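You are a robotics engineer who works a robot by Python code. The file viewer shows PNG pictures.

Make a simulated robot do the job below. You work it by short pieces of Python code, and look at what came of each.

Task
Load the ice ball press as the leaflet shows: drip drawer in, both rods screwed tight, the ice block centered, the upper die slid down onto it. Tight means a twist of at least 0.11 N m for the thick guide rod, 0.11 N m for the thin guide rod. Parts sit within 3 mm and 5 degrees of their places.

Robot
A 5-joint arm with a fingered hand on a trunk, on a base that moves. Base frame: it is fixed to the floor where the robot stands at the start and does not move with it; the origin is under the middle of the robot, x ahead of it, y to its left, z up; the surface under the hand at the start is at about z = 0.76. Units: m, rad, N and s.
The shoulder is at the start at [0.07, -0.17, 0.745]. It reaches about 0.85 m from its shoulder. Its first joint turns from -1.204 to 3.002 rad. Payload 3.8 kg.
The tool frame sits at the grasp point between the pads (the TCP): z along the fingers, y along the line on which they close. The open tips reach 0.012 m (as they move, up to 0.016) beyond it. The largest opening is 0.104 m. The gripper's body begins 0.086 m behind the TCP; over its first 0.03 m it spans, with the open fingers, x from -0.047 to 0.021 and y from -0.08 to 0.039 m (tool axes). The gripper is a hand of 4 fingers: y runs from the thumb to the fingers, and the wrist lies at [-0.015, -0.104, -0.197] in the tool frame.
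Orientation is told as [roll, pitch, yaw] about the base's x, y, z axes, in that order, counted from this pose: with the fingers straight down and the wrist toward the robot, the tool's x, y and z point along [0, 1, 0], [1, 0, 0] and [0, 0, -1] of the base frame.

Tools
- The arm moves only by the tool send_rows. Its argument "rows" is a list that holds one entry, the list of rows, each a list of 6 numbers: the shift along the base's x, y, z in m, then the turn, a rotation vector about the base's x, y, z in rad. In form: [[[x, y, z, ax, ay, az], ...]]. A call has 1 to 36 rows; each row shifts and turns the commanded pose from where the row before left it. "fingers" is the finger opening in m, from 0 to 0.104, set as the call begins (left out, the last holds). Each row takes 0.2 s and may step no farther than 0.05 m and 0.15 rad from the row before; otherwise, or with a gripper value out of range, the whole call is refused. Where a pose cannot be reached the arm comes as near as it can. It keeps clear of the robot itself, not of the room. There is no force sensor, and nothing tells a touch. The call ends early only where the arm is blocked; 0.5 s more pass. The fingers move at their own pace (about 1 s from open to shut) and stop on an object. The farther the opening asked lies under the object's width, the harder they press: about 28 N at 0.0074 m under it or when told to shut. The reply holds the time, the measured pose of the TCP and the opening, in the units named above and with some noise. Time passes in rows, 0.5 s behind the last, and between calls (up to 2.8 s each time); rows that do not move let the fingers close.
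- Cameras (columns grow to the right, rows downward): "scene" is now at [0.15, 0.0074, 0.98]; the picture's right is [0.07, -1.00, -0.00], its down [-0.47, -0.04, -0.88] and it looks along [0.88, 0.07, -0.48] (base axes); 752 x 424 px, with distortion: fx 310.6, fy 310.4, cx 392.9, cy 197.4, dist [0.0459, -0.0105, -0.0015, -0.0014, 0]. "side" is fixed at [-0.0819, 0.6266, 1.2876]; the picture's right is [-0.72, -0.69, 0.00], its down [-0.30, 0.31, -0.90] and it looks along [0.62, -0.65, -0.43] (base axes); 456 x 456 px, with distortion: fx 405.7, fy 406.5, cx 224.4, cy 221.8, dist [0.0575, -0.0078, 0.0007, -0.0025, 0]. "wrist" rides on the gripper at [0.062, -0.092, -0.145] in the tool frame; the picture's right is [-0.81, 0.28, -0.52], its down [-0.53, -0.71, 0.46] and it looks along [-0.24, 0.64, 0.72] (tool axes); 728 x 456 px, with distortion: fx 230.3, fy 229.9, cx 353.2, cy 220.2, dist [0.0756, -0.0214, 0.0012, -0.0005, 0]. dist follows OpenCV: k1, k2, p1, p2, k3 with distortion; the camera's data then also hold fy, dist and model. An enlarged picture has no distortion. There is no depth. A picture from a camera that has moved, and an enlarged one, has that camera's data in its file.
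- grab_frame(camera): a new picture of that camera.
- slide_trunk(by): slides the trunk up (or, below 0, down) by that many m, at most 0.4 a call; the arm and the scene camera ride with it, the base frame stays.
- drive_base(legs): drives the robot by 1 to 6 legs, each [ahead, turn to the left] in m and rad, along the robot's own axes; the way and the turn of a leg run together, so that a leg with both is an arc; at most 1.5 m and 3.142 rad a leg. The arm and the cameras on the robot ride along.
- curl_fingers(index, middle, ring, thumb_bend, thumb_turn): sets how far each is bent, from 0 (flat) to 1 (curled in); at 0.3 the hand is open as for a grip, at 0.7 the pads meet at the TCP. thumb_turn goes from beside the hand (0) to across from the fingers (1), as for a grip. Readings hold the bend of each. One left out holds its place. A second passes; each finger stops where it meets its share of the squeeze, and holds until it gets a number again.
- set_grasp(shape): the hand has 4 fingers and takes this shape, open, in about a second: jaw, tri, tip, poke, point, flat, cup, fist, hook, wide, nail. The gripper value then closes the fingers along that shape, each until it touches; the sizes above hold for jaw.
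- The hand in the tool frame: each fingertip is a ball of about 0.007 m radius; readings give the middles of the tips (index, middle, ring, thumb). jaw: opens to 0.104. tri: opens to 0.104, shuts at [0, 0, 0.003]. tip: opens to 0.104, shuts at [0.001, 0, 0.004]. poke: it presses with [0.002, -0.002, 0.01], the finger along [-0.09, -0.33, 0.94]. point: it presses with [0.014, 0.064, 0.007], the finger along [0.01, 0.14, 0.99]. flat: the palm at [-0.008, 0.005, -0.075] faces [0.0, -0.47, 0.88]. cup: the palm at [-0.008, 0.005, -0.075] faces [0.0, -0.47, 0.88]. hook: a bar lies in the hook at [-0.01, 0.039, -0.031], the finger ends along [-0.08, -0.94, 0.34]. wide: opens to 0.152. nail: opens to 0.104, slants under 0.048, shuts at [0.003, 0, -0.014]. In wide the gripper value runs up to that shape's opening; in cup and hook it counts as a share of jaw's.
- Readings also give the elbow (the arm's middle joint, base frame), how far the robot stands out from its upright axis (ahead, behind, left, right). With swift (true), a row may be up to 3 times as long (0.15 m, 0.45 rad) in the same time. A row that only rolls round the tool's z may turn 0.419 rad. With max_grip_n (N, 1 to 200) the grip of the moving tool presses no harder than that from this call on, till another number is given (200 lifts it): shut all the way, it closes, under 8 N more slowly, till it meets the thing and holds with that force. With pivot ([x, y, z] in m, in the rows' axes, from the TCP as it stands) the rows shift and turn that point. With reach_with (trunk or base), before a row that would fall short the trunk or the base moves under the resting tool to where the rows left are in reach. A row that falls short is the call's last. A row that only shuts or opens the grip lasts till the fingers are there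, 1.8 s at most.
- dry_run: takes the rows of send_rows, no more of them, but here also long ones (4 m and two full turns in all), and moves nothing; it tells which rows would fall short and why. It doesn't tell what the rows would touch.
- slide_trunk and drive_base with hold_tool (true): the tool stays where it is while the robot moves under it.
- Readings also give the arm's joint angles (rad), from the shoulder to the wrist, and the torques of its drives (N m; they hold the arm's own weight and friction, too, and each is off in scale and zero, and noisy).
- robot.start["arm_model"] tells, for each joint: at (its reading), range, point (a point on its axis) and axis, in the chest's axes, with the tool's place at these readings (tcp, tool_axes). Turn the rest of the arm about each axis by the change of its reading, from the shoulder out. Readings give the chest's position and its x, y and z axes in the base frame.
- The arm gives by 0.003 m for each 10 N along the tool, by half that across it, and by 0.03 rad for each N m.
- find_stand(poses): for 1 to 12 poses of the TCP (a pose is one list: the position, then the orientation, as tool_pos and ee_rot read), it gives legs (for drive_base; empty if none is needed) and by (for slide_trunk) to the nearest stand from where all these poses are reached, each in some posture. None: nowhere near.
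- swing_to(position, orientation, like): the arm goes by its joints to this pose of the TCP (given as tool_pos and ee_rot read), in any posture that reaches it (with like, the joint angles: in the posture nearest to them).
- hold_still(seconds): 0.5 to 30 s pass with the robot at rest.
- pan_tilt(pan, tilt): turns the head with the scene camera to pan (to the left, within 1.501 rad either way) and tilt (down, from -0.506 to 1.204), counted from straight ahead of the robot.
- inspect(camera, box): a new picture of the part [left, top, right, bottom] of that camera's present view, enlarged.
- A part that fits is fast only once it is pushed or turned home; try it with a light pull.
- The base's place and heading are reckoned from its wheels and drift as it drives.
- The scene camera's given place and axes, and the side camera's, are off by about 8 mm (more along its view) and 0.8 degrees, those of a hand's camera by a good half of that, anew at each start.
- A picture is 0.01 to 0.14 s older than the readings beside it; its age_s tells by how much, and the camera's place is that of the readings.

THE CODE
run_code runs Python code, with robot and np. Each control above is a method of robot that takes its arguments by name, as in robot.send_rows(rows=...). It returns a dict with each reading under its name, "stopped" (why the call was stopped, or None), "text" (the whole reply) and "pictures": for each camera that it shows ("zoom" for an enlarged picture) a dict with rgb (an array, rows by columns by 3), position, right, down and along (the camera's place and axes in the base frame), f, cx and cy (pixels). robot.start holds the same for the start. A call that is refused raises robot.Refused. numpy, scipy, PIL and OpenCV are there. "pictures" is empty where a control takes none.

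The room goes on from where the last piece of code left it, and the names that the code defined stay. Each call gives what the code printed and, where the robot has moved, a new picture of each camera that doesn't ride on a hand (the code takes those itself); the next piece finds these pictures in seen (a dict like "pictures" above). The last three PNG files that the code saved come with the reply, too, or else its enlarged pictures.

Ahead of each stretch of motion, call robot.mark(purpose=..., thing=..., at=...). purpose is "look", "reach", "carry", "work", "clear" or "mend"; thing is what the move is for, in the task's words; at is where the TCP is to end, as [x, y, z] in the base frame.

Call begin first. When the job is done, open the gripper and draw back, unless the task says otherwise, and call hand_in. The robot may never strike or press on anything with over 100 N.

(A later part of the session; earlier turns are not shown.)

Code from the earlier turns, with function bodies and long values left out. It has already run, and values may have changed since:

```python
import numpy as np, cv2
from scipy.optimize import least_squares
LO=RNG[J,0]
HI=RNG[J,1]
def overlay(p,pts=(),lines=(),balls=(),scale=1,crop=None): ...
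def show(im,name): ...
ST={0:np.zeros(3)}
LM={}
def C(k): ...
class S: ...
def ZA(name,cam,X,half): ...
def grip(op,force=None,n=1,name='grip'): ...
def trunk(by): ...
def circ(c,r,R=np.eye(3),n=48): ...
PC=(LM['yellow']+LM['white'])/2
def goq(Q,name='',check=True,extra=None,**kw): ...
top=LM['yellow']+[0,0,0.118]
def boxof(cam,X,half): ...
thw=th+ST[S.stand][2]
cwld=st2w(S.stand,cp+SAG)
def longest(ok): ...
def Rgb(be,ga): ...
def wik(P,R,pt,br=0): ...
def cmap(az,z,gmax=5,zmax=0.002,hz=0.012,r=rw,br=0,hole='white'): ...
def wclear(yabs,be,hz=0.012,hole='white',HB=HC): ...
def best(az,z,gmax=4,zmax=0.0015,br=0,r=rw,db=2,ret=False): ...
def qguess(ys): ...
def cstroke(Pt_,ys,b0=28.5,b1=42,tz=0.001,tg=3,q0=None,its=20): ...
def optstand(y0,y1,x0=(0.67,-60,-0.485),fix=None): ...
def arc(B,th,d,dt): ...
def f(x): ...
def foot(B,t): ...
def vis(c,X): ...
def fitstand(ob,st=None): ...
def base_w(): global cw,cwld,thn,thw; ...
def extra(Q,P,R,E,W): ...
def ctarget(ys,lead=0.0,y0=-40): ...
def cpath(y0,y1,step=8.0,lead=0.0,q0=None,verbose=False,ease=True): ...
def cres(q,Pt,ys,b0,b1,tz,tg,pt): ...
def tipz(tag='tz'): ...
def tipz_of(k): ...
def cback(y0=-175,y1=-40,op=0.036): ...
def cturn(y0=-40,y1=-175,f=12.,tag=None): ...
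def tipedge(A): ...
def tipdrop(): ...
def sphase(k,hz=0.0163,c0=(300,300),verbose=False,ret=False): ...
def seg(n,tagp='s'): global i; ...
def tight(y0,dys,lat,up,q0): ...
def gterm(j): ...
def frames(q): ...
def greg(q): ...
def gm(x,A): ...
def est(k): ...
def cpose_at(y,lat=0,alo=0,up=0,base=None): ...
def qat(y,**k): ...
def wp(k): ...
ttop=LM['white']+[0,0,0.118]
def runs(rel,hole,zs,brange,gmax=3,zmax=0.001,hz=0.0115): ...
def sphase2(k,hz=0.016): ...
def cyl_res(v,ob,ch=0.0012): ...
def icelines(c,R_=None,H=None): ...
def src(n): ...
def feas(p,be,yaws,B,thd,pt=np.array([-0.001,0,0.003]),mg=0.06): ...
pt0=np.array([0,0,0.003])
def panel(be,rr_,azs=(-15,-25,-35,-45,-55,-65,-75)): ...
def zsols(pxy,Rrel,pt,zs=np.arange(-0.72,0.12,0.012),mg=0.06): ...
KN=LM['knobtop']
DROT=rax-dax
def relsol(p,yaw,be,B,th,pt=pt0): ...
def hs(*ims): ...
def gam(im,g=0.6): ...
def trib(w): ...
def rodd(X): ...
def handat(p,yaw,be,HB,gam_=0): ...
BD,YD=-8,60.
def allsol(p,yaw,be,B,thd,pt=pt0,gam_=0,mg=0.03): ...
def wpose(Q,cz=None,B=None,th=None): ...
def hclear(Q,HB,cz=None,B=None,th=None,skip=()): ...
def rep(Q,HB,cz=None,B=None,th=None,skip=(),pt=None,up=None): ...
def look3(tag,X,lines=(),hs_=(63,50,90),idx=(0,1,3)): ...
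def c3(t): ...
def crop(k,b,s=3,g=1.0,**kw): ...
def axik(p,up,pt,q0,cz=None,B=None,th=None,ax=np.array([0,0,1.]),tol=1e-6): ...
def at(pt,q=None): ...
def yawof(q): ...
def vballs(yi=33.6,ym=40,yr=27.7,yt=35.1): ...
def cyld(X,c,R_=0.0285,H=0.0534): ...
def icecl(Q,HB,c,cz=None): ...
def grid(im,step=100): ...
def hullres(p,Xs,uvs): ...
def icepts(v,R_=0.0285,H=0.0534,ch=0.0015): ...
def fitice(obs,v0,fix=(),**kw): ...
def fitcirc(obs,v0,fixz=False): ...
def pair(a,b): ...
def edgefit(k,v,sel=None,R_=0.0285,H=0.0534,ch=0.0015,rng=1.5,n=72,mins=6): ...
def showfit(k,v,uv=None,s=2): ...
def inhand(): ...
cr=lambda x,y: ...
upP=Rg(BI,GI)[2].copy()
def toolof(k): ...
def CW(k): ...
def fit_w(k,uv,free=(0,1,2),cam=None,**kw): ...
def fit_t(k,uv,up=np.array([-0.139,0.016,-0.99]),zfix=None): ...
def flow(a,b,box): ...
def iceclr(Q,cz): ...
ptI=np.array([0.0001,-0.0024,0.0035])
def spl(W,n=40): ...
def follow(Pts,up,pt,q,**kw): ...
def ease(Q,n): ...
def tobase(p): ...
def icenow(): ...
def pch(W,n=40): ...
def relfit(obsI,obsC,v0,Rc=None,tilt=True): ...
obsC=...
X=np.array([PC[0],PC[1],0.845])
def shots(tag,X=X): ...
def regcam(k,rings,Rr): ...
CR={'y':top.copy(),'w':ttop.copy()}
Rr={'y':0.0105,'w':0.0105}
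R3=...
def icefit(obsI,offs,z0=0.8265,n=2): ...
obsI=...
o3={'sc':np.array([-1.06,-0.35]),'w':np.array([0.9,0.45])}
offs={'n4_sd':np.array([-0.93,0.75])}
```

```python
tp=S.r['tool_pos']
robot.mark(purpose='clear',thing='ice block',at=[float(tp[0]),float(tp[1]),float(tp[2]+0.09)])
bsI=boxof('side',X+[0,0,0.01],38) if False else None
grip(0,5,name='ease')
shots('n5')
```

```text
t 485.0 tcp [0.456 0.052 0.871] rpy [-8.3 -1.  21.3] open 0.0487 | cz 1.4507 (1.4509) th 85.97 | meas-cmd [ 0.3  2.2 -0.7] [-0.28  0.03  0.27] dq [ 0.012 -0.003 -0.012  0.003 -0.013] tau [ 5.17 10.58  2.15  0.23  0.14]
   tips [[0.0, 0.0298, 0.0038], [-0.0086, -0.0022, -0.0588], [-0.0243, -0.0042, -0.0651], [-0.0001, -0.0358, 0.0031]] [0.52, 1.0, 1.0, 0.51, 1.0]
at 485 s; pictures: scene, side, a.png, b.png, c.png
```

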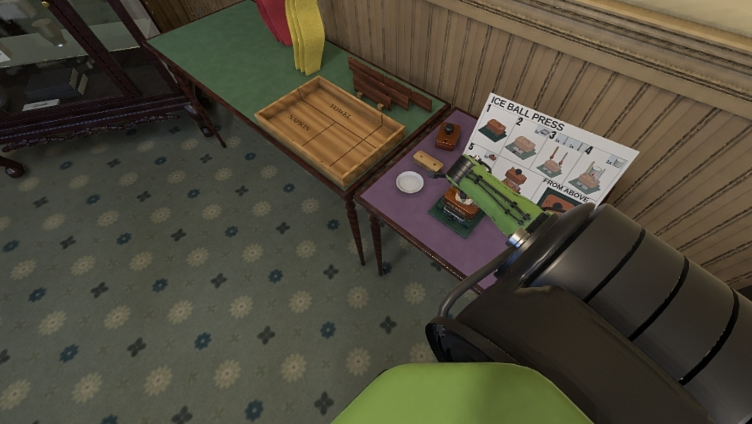

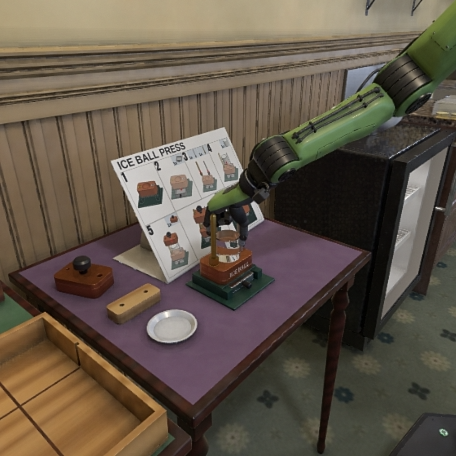

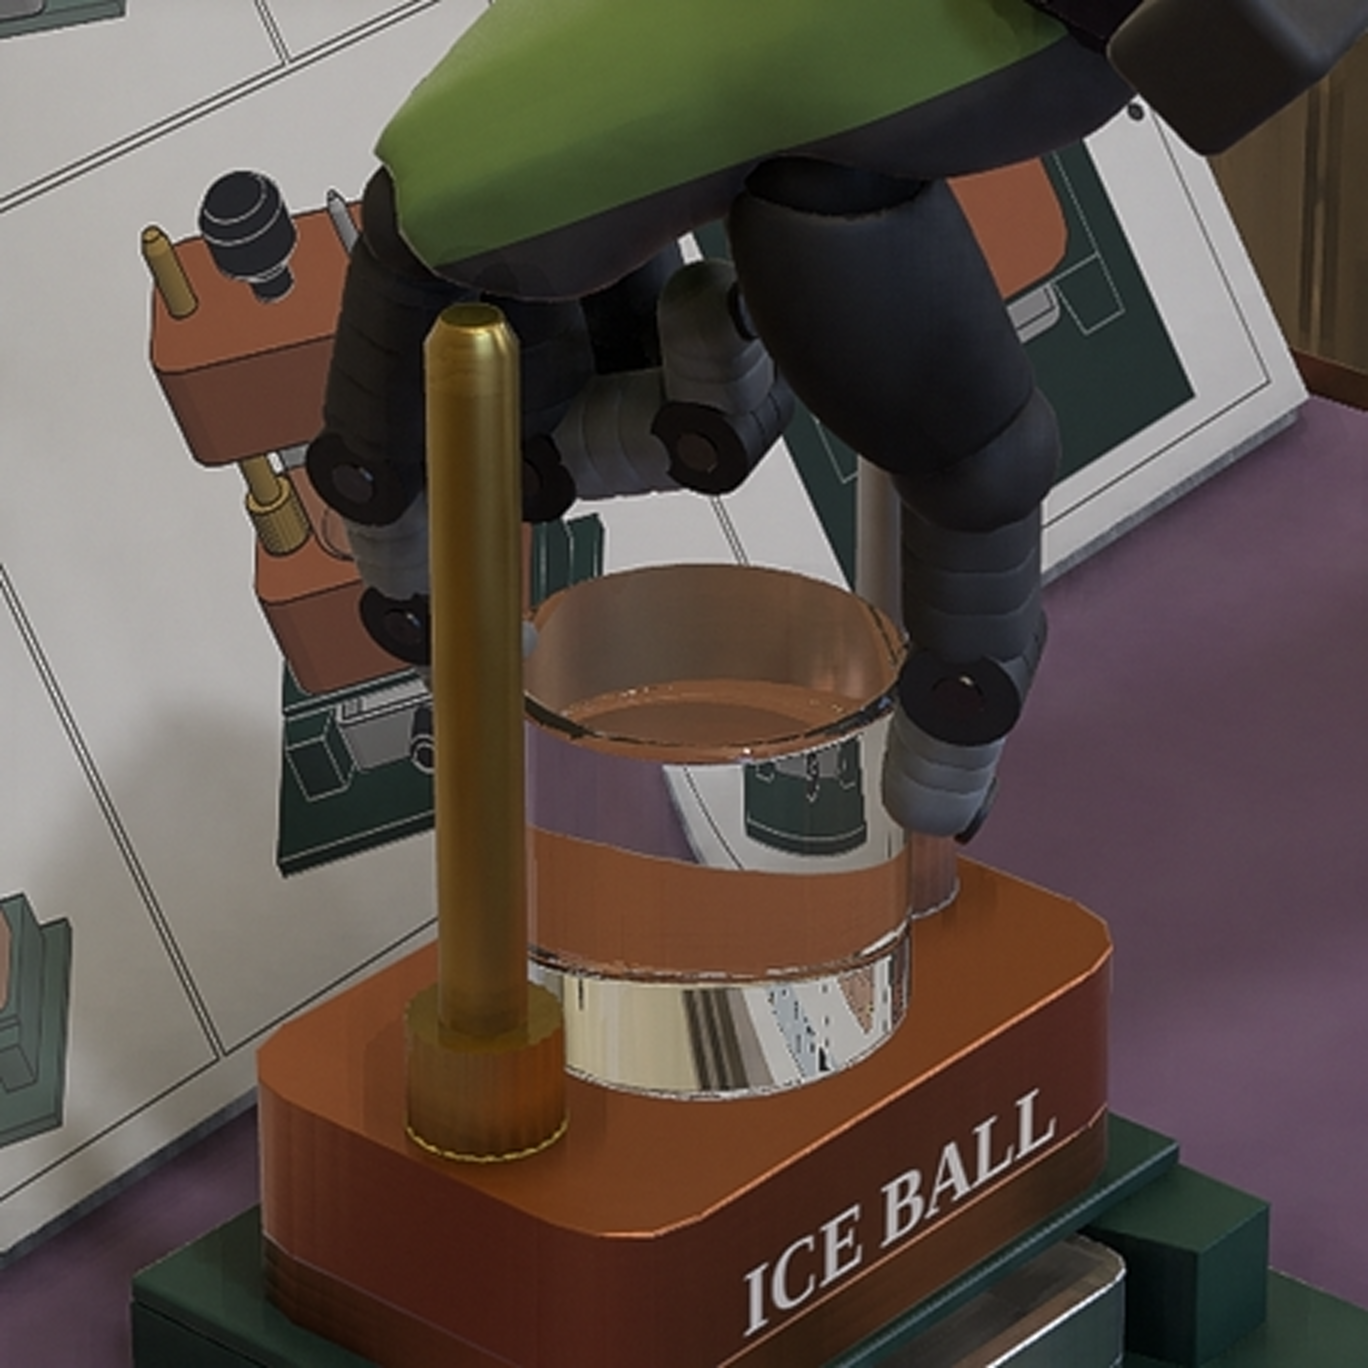

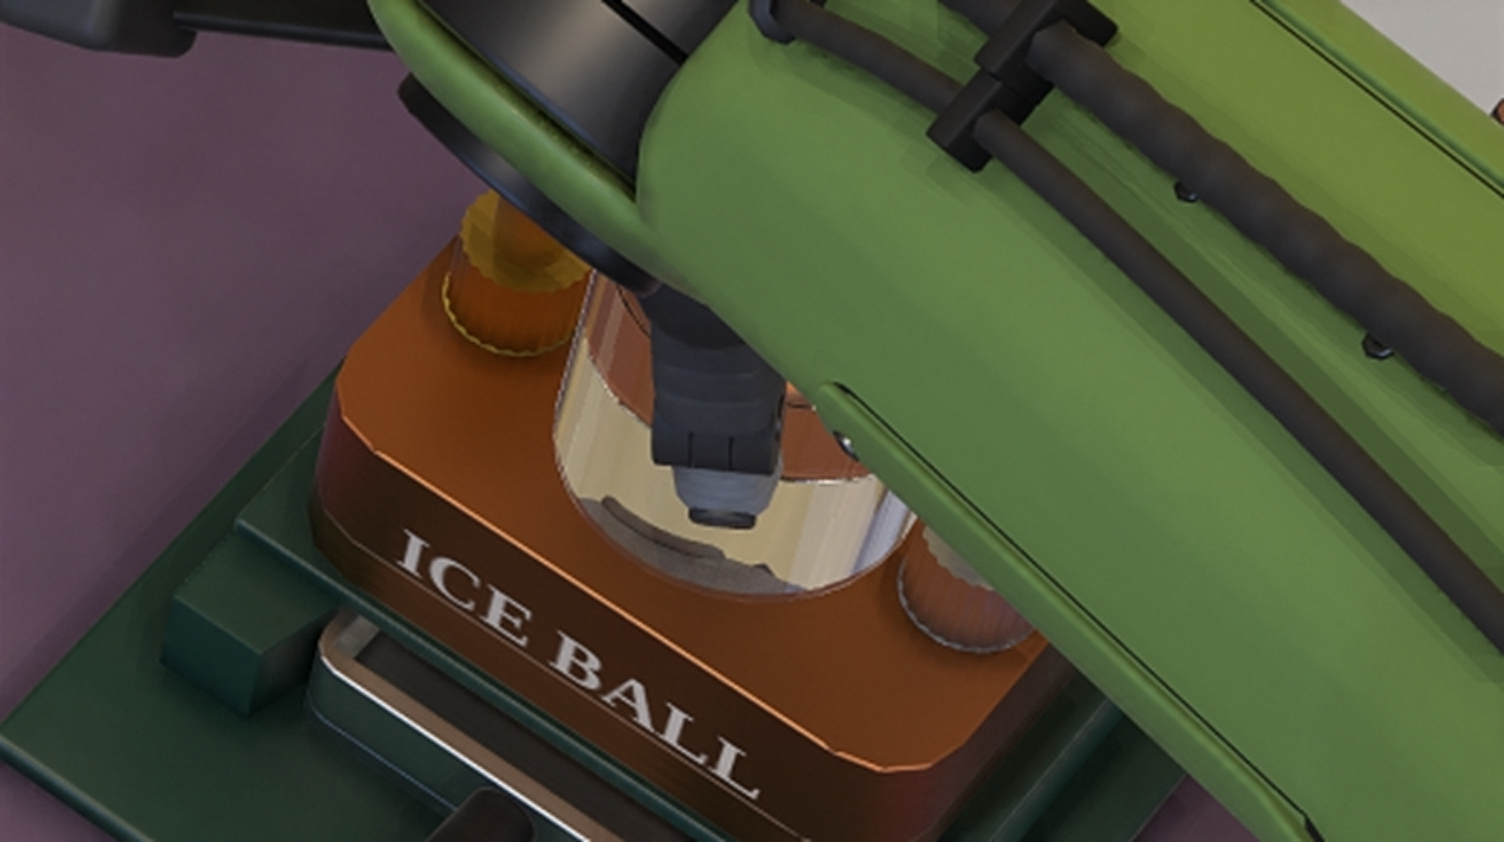

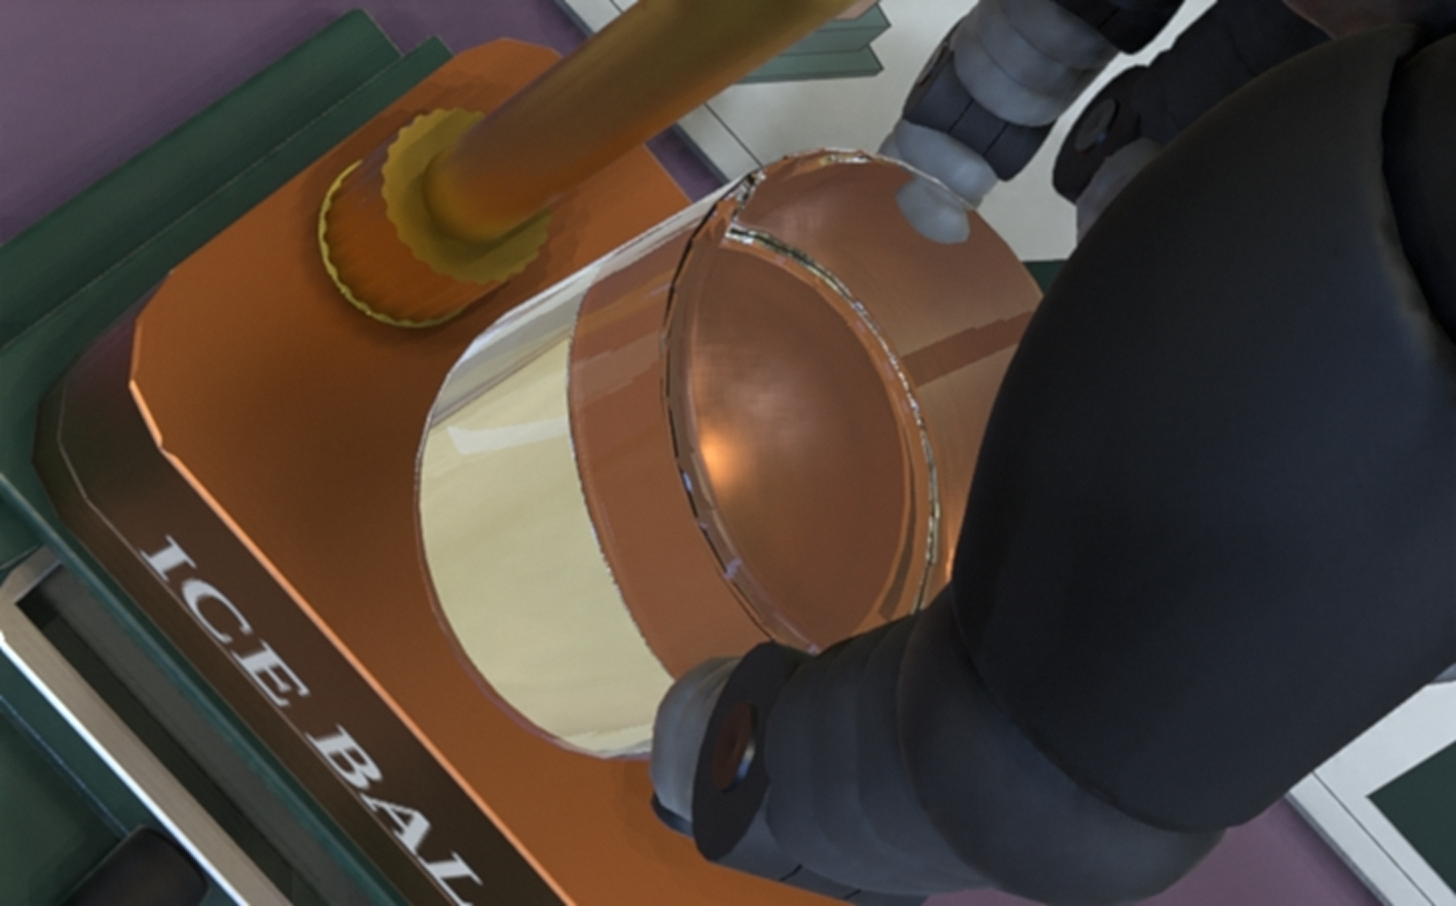

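```python
p0=at(ptI);q1=axik(p0+[0.0011,0.0009,0],upP,ptI,S.q)
robot.mark(purpose='carry',thing='ice block',at=[float(x) for x in np.array(S.r['tool_pos'])+[0.0011,0.0009,0]])
goq(np.array([S.q,q1]),'centre ice')
shots('n6')
```

```text
t 485.7 tcp [0.458 0.053 0.87 ] rpy [-8.3 -1.  21.3] open 0.0506 | cz 1.4507 (1.4509) th 85.97 | meas-cmd [ 1.   3.  -1.7] [-0.28  0.03  0.3 ] dq [ 0.013 -0.003 -0.015  0.005 -0.014] tau [ 5.62 11.01  2.08  0.33  0.08]
at 486 s; pictures: scene, side, a.png, b.png, c.png
```

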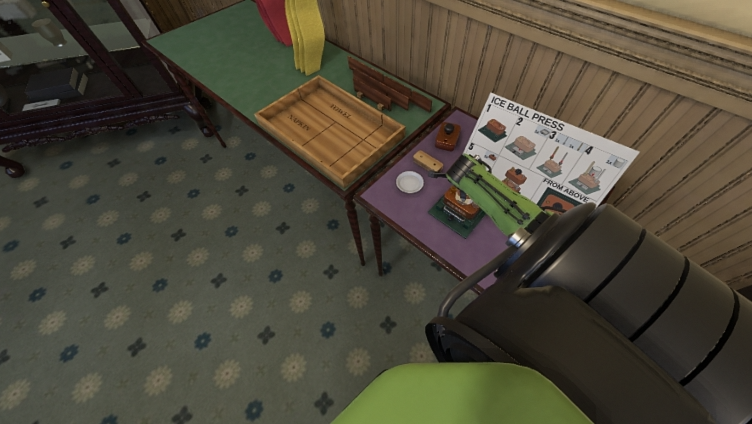

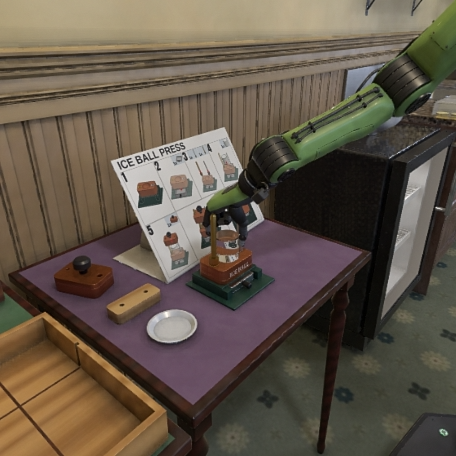

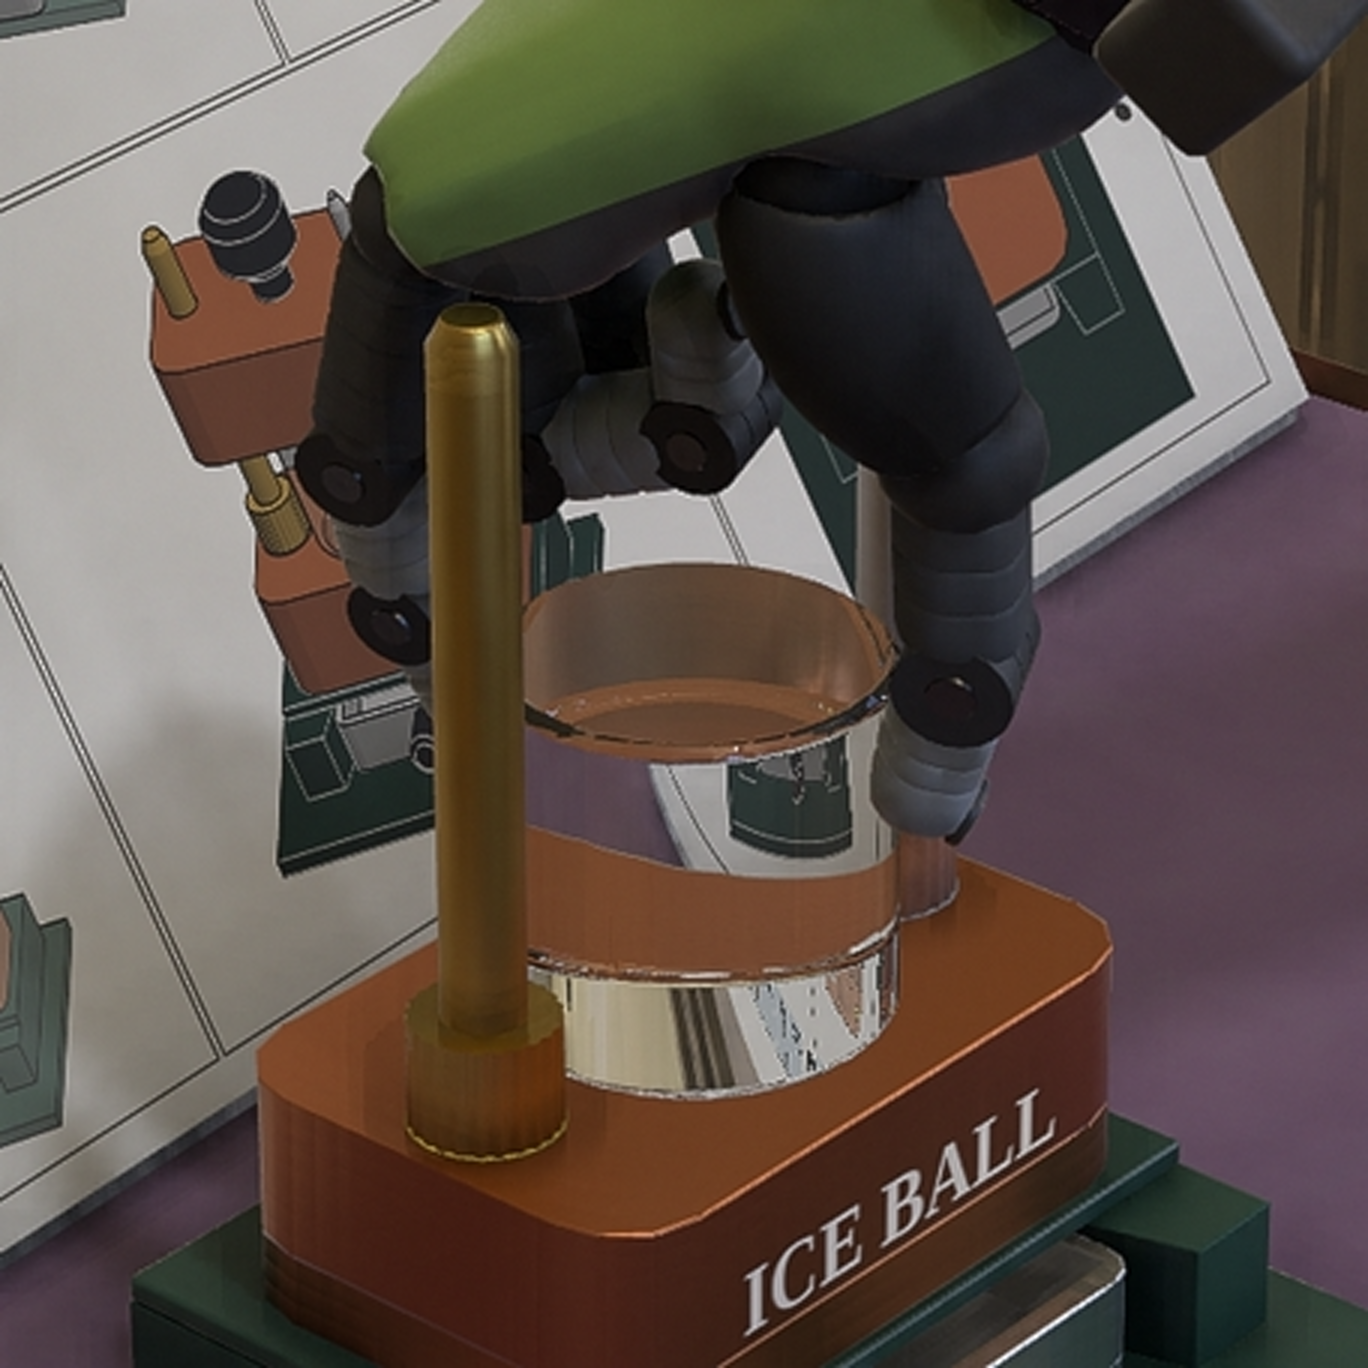

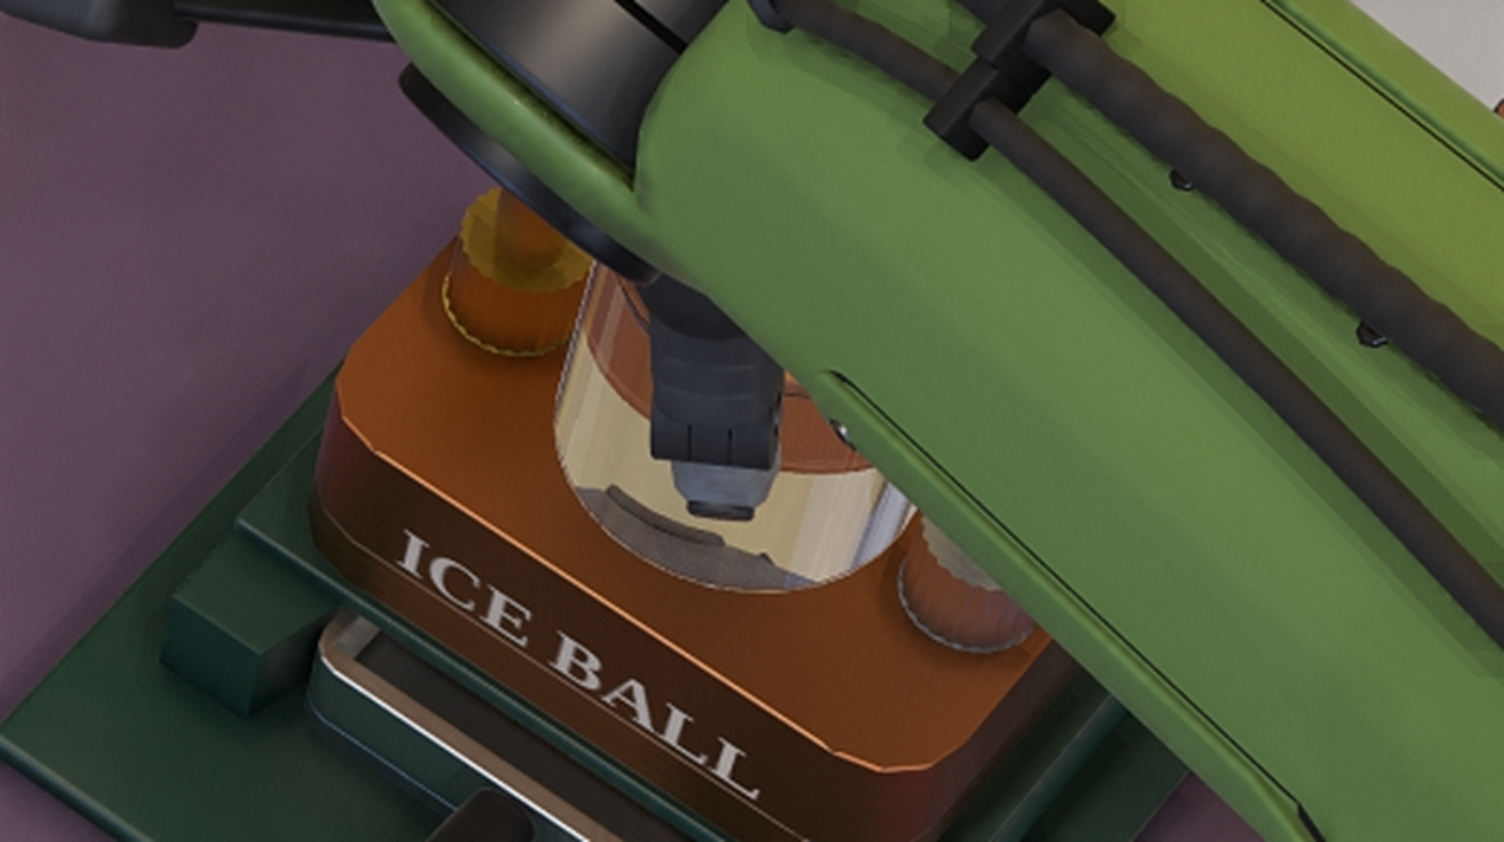

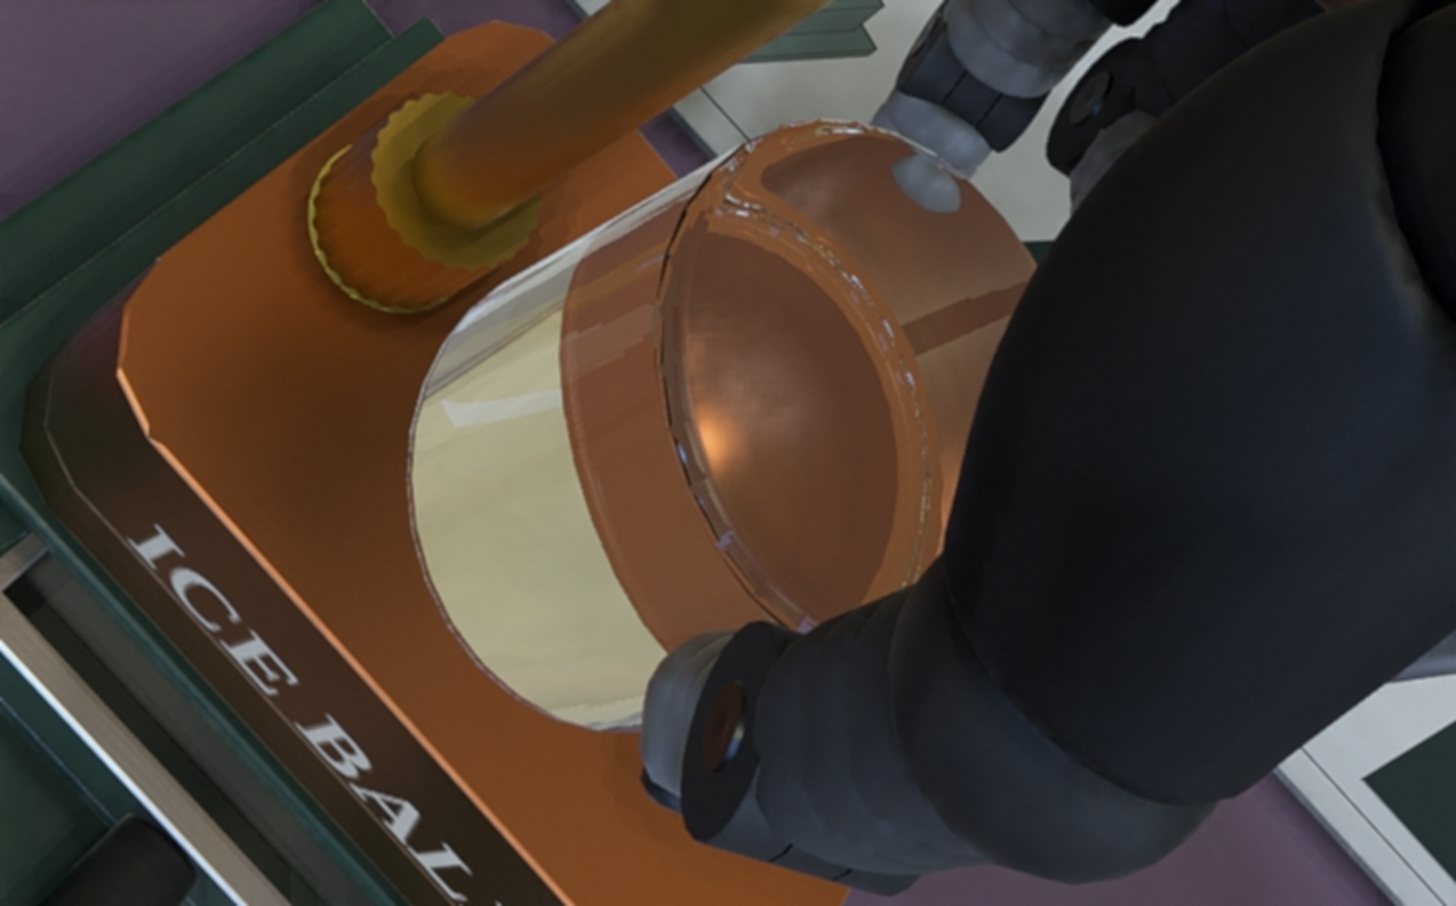

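```python
tp=S.r['tool_pos']
robot.mark(purpose='clear',thing='ice block',at=[float(tp[0]),float(tp[1]),float(tp[2]+0.09)])
grip(0.070,name='release ice')
shots('n7')
```

```text
t 487.2 tcp [0.458 0.053 0.87 ] rpy [-8.3 -1.  21.3] open 0.0731 | cz 1.4507 (1.4509) th 85.97 | meas-cmd [ 1.   2.8 -1.8] [-0.28  0.03  0.3 ] dq [ 0.013 -0.003 -0.015  0.005 -0.014] tau [ 5.47 10.89  2.67  0.21  0.11]
   tips [[-0.0002, 0.0419, 0.0035], [-0.0094, -0.0044, -0.0475], [-0.0247, -0.0068, -0.0564], [-0.0002, -0.043, 0.0023]] [0.43, 0.93, 0.95, 0.41, 1.0]
at 487 s; pictures: scene, side, a.png, b.png, c.png
```

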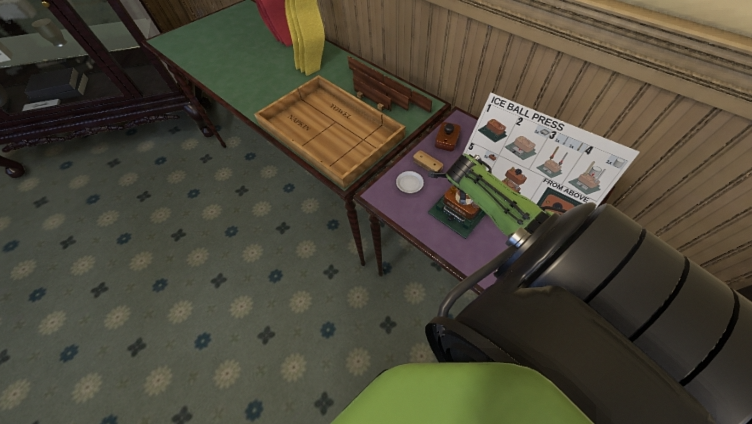

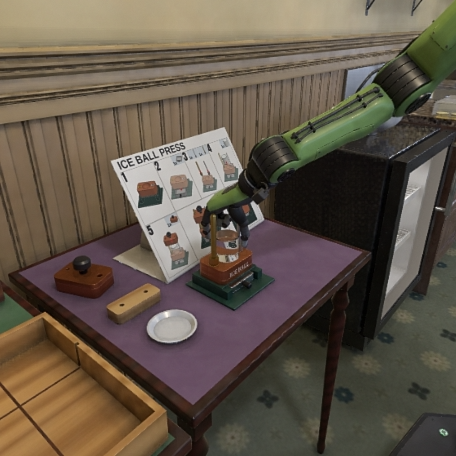

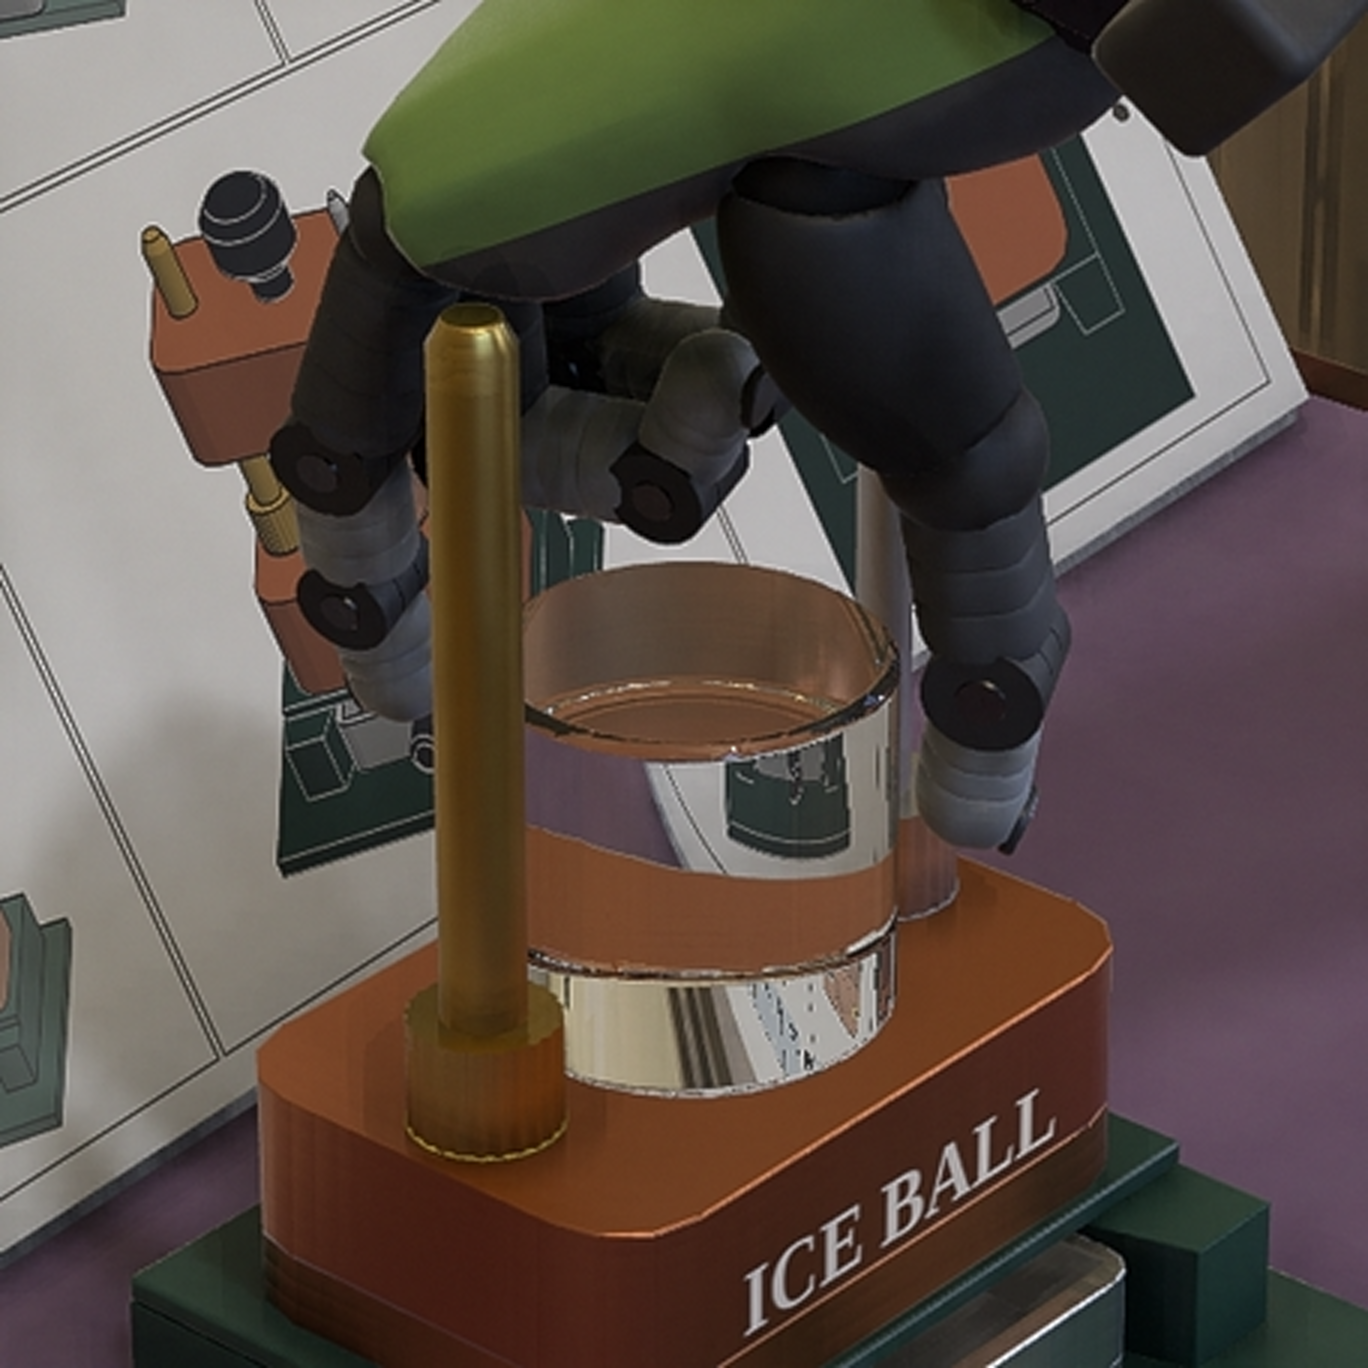

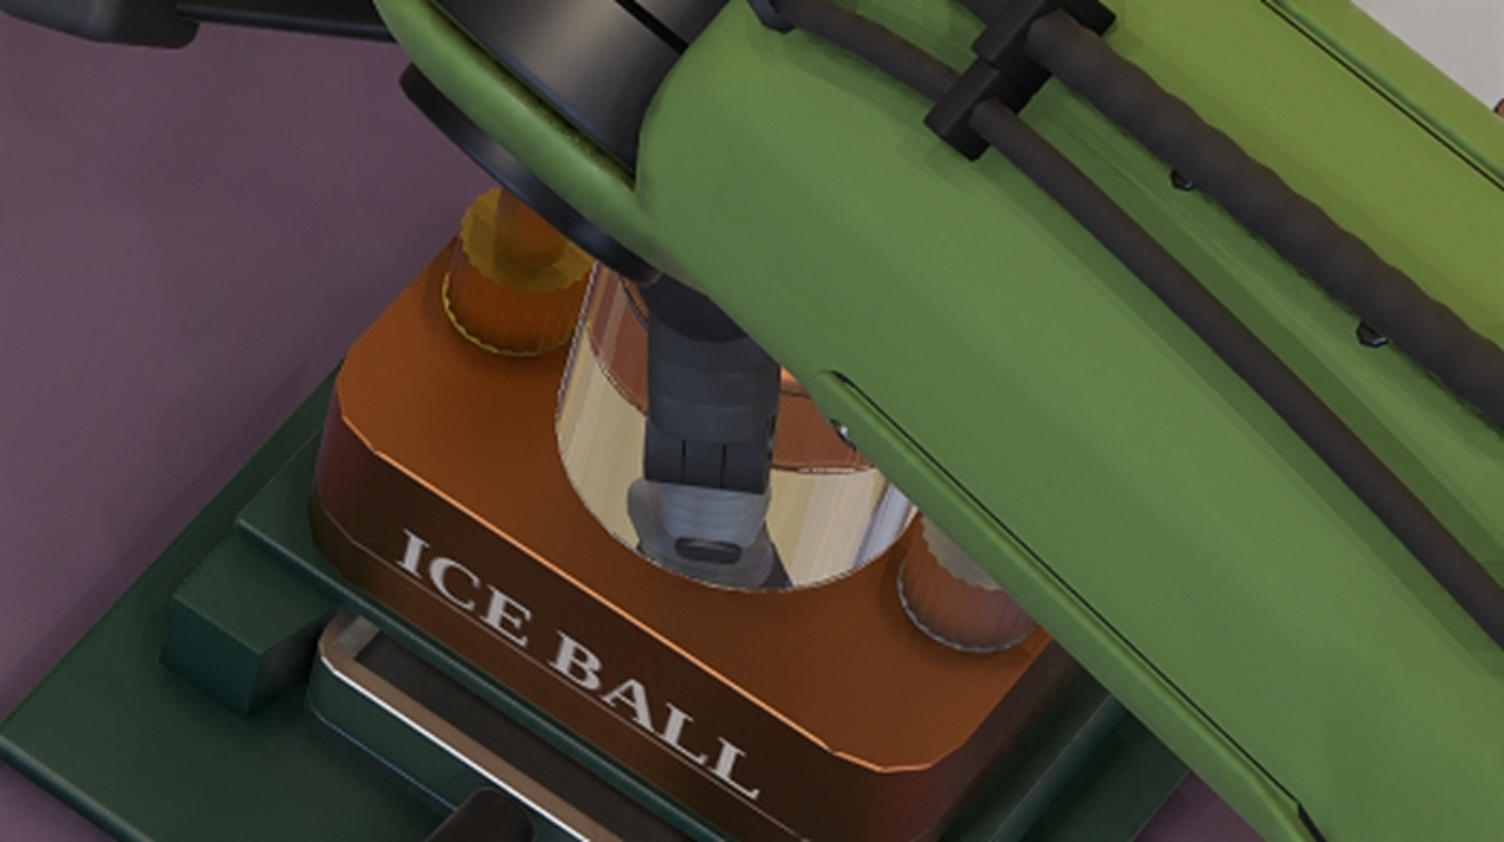

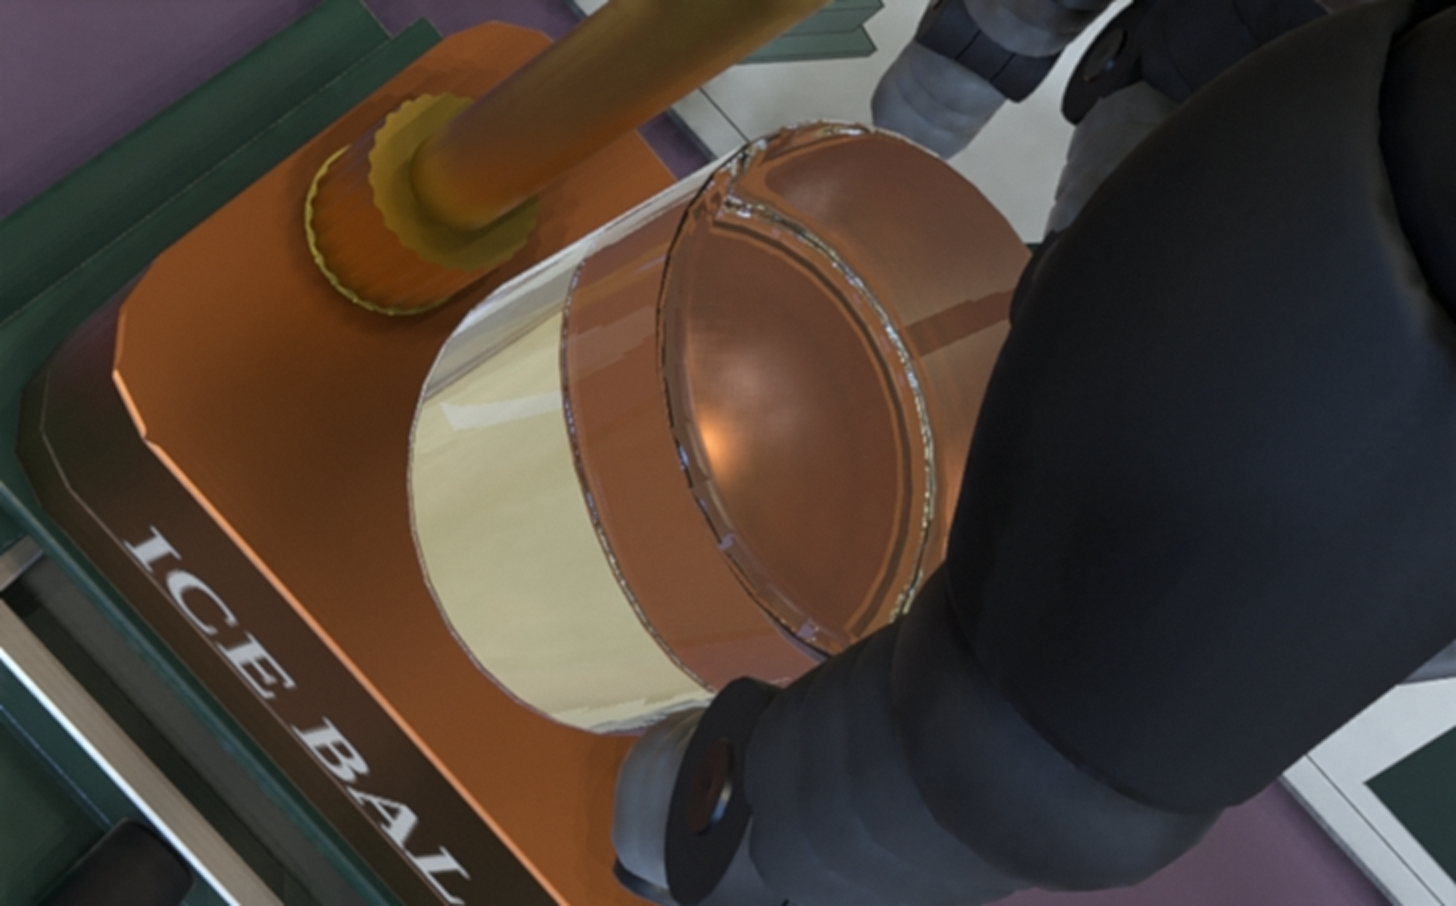

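```python
print(KN,BD,YD,DROT,pt0,LO,HI,cwld,np.degrees(thw),ST);print({k:np.round(v,4) for k,v in LM.items()})
ZA('d0_sc','scene',np.array([0.66,-0.05,0.9]),110);ZA('d0_sd','side',np.array([KN[0],KN[1],0.8]),45)
show(overlay(C('d0_sc'),scale=2),'a.png');show(overlay(C('d0_sd'),scale=2),'b.png')
```

```text
[0.681 0.278 0.83 ] -8 60.0 -111.97235434004853 [0.    0.    0.003] [-1.152 -0.401  0.035 -2.007 -3.002] [2.967 2.566 2.513 2.007 3.002] [-0.148 -0.288  1.446] 84.78996502986767 {0: array([0., 0., 0.]), 1: array([ 0.001,  0.001, -0.003]), 2: array([ 0.001, -0.   , -0.008]), 3: array([ 0.002, -0.001, -0.01 ]), 4: array([ 0.002, -0.001, -0.01 ]), 5: array([ 0.002, -0.001, -0.011]), 6: array([ 0.006,  0.004, -0.021])}
{'diebig': array([0.643, 0.26 , 0.796]), 'diesmall': array([0.719, 0.295, 0.796]), 'drawerinBL': array([ 0.461, -0.107,  0.779]), 'drawerinBR': array([ 0.5  , -0.169,  0.779]), 'drawerinFL': array([ 0.393, -0.15 ,  0.779]), 'icetop': array([0.407, 0.253, 0.816]), 'knobtop': array([0.681, 0.278, 0.83 ]), 'lf0': array([0.677, 0.149, 0.987]), 'lf1': array([0.689, 0.048, 0.986]), 'lf10': array([0.621, 0.062, 0.873]), 'lf11': array([0.604, 0.094, 0.848]), 'lf12': array([ 0.628, -0.011,  0.868]), 'lf13': array([ 0.629, -0.029,  0.869]), 'lf14': array([ 0.627, -0.05 ,  0.86 ]), 'lf15': array([ 0.585, -0.025,  0.794]), 'lf16': array([ 0.584, -0.061,  0.785]), 'lf17': array([ 0.644, -0.111,  0.877]), 'lf18': array([ 0.637, -0.131,  0.86 ]), 'lf19': array([ 0.621, -0.15 ,  0.828]), 'lf2': array([0.664, 0.12 , 0.959]), 'lf22': array([ 0.607, -0.19 ,  0.794]), 'lf23': array([ 0.603, -0.231,  0.781]), 'lf24': array([ 0.592, -0.137,  0.782]), 'lf26': array([0.629, 0.049, 0.885]), 'lf27': array([0.698, 0.098, 1.011]), 'lf3': array([0.665, 0.082, 0.954]), 'lf4': array([0.642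, 0.093, 0.914]), 'lf5': array([0.67 , 0.02 , 0.949]), 'lf6': array([ 0.672, -0.017,  0.944]), 'lf7': array([0.649, 0.013, 0.911]), 'lf8': array([ 0.65 , -0.022,  0.906]), 'lf9': array([0.612, 0.14 , 0.874]), 'plateBL': array([0.516, 0.123, 0.764]), 'plateBR': array([ 0.524, -0.025,  0.764]), 'plateFL': array([0.372, 0.116, 0.764]), 'plateFR': array([ 0.38 , -0.033,  0.764]), 'railLbotouter': array([0.401, 0.105, 0.767]), 'railLtopinner': array([0.403, 0.087, 0.785]), 'railLtopouter': array([0.402, 0.105, 0.786]), 'railRbotinner': array([ 0.406, -0.002,  0.767]), 'railRtopinner': array([ 0.407, -0.001,  0.786]), 'railRtopouter': array([ 0.408, -0.019,  0.785]), 'roofBL': array([0.507, 0.109, 0.789]), 'roofBR': array([ 0.514, -0.012,  0.789]), 'roofFL': array([0.418, 0.105, 0.789]), 'roofFR': array([ 0.424, -0.017,  0.789]), 'thicktop': array([0.532, 0.22 , 0.904]), 'thintop': array([0.529, 0.28 , 0.904]), 'white': array([0.462, 0.004, 0.827]), 'yellow': array([0.458, 0.088, 0.827]), 'drawerinFR': array([ 0.431, -0.212,  0.779])}
at 487 s; pictures: a.png, b.png
```

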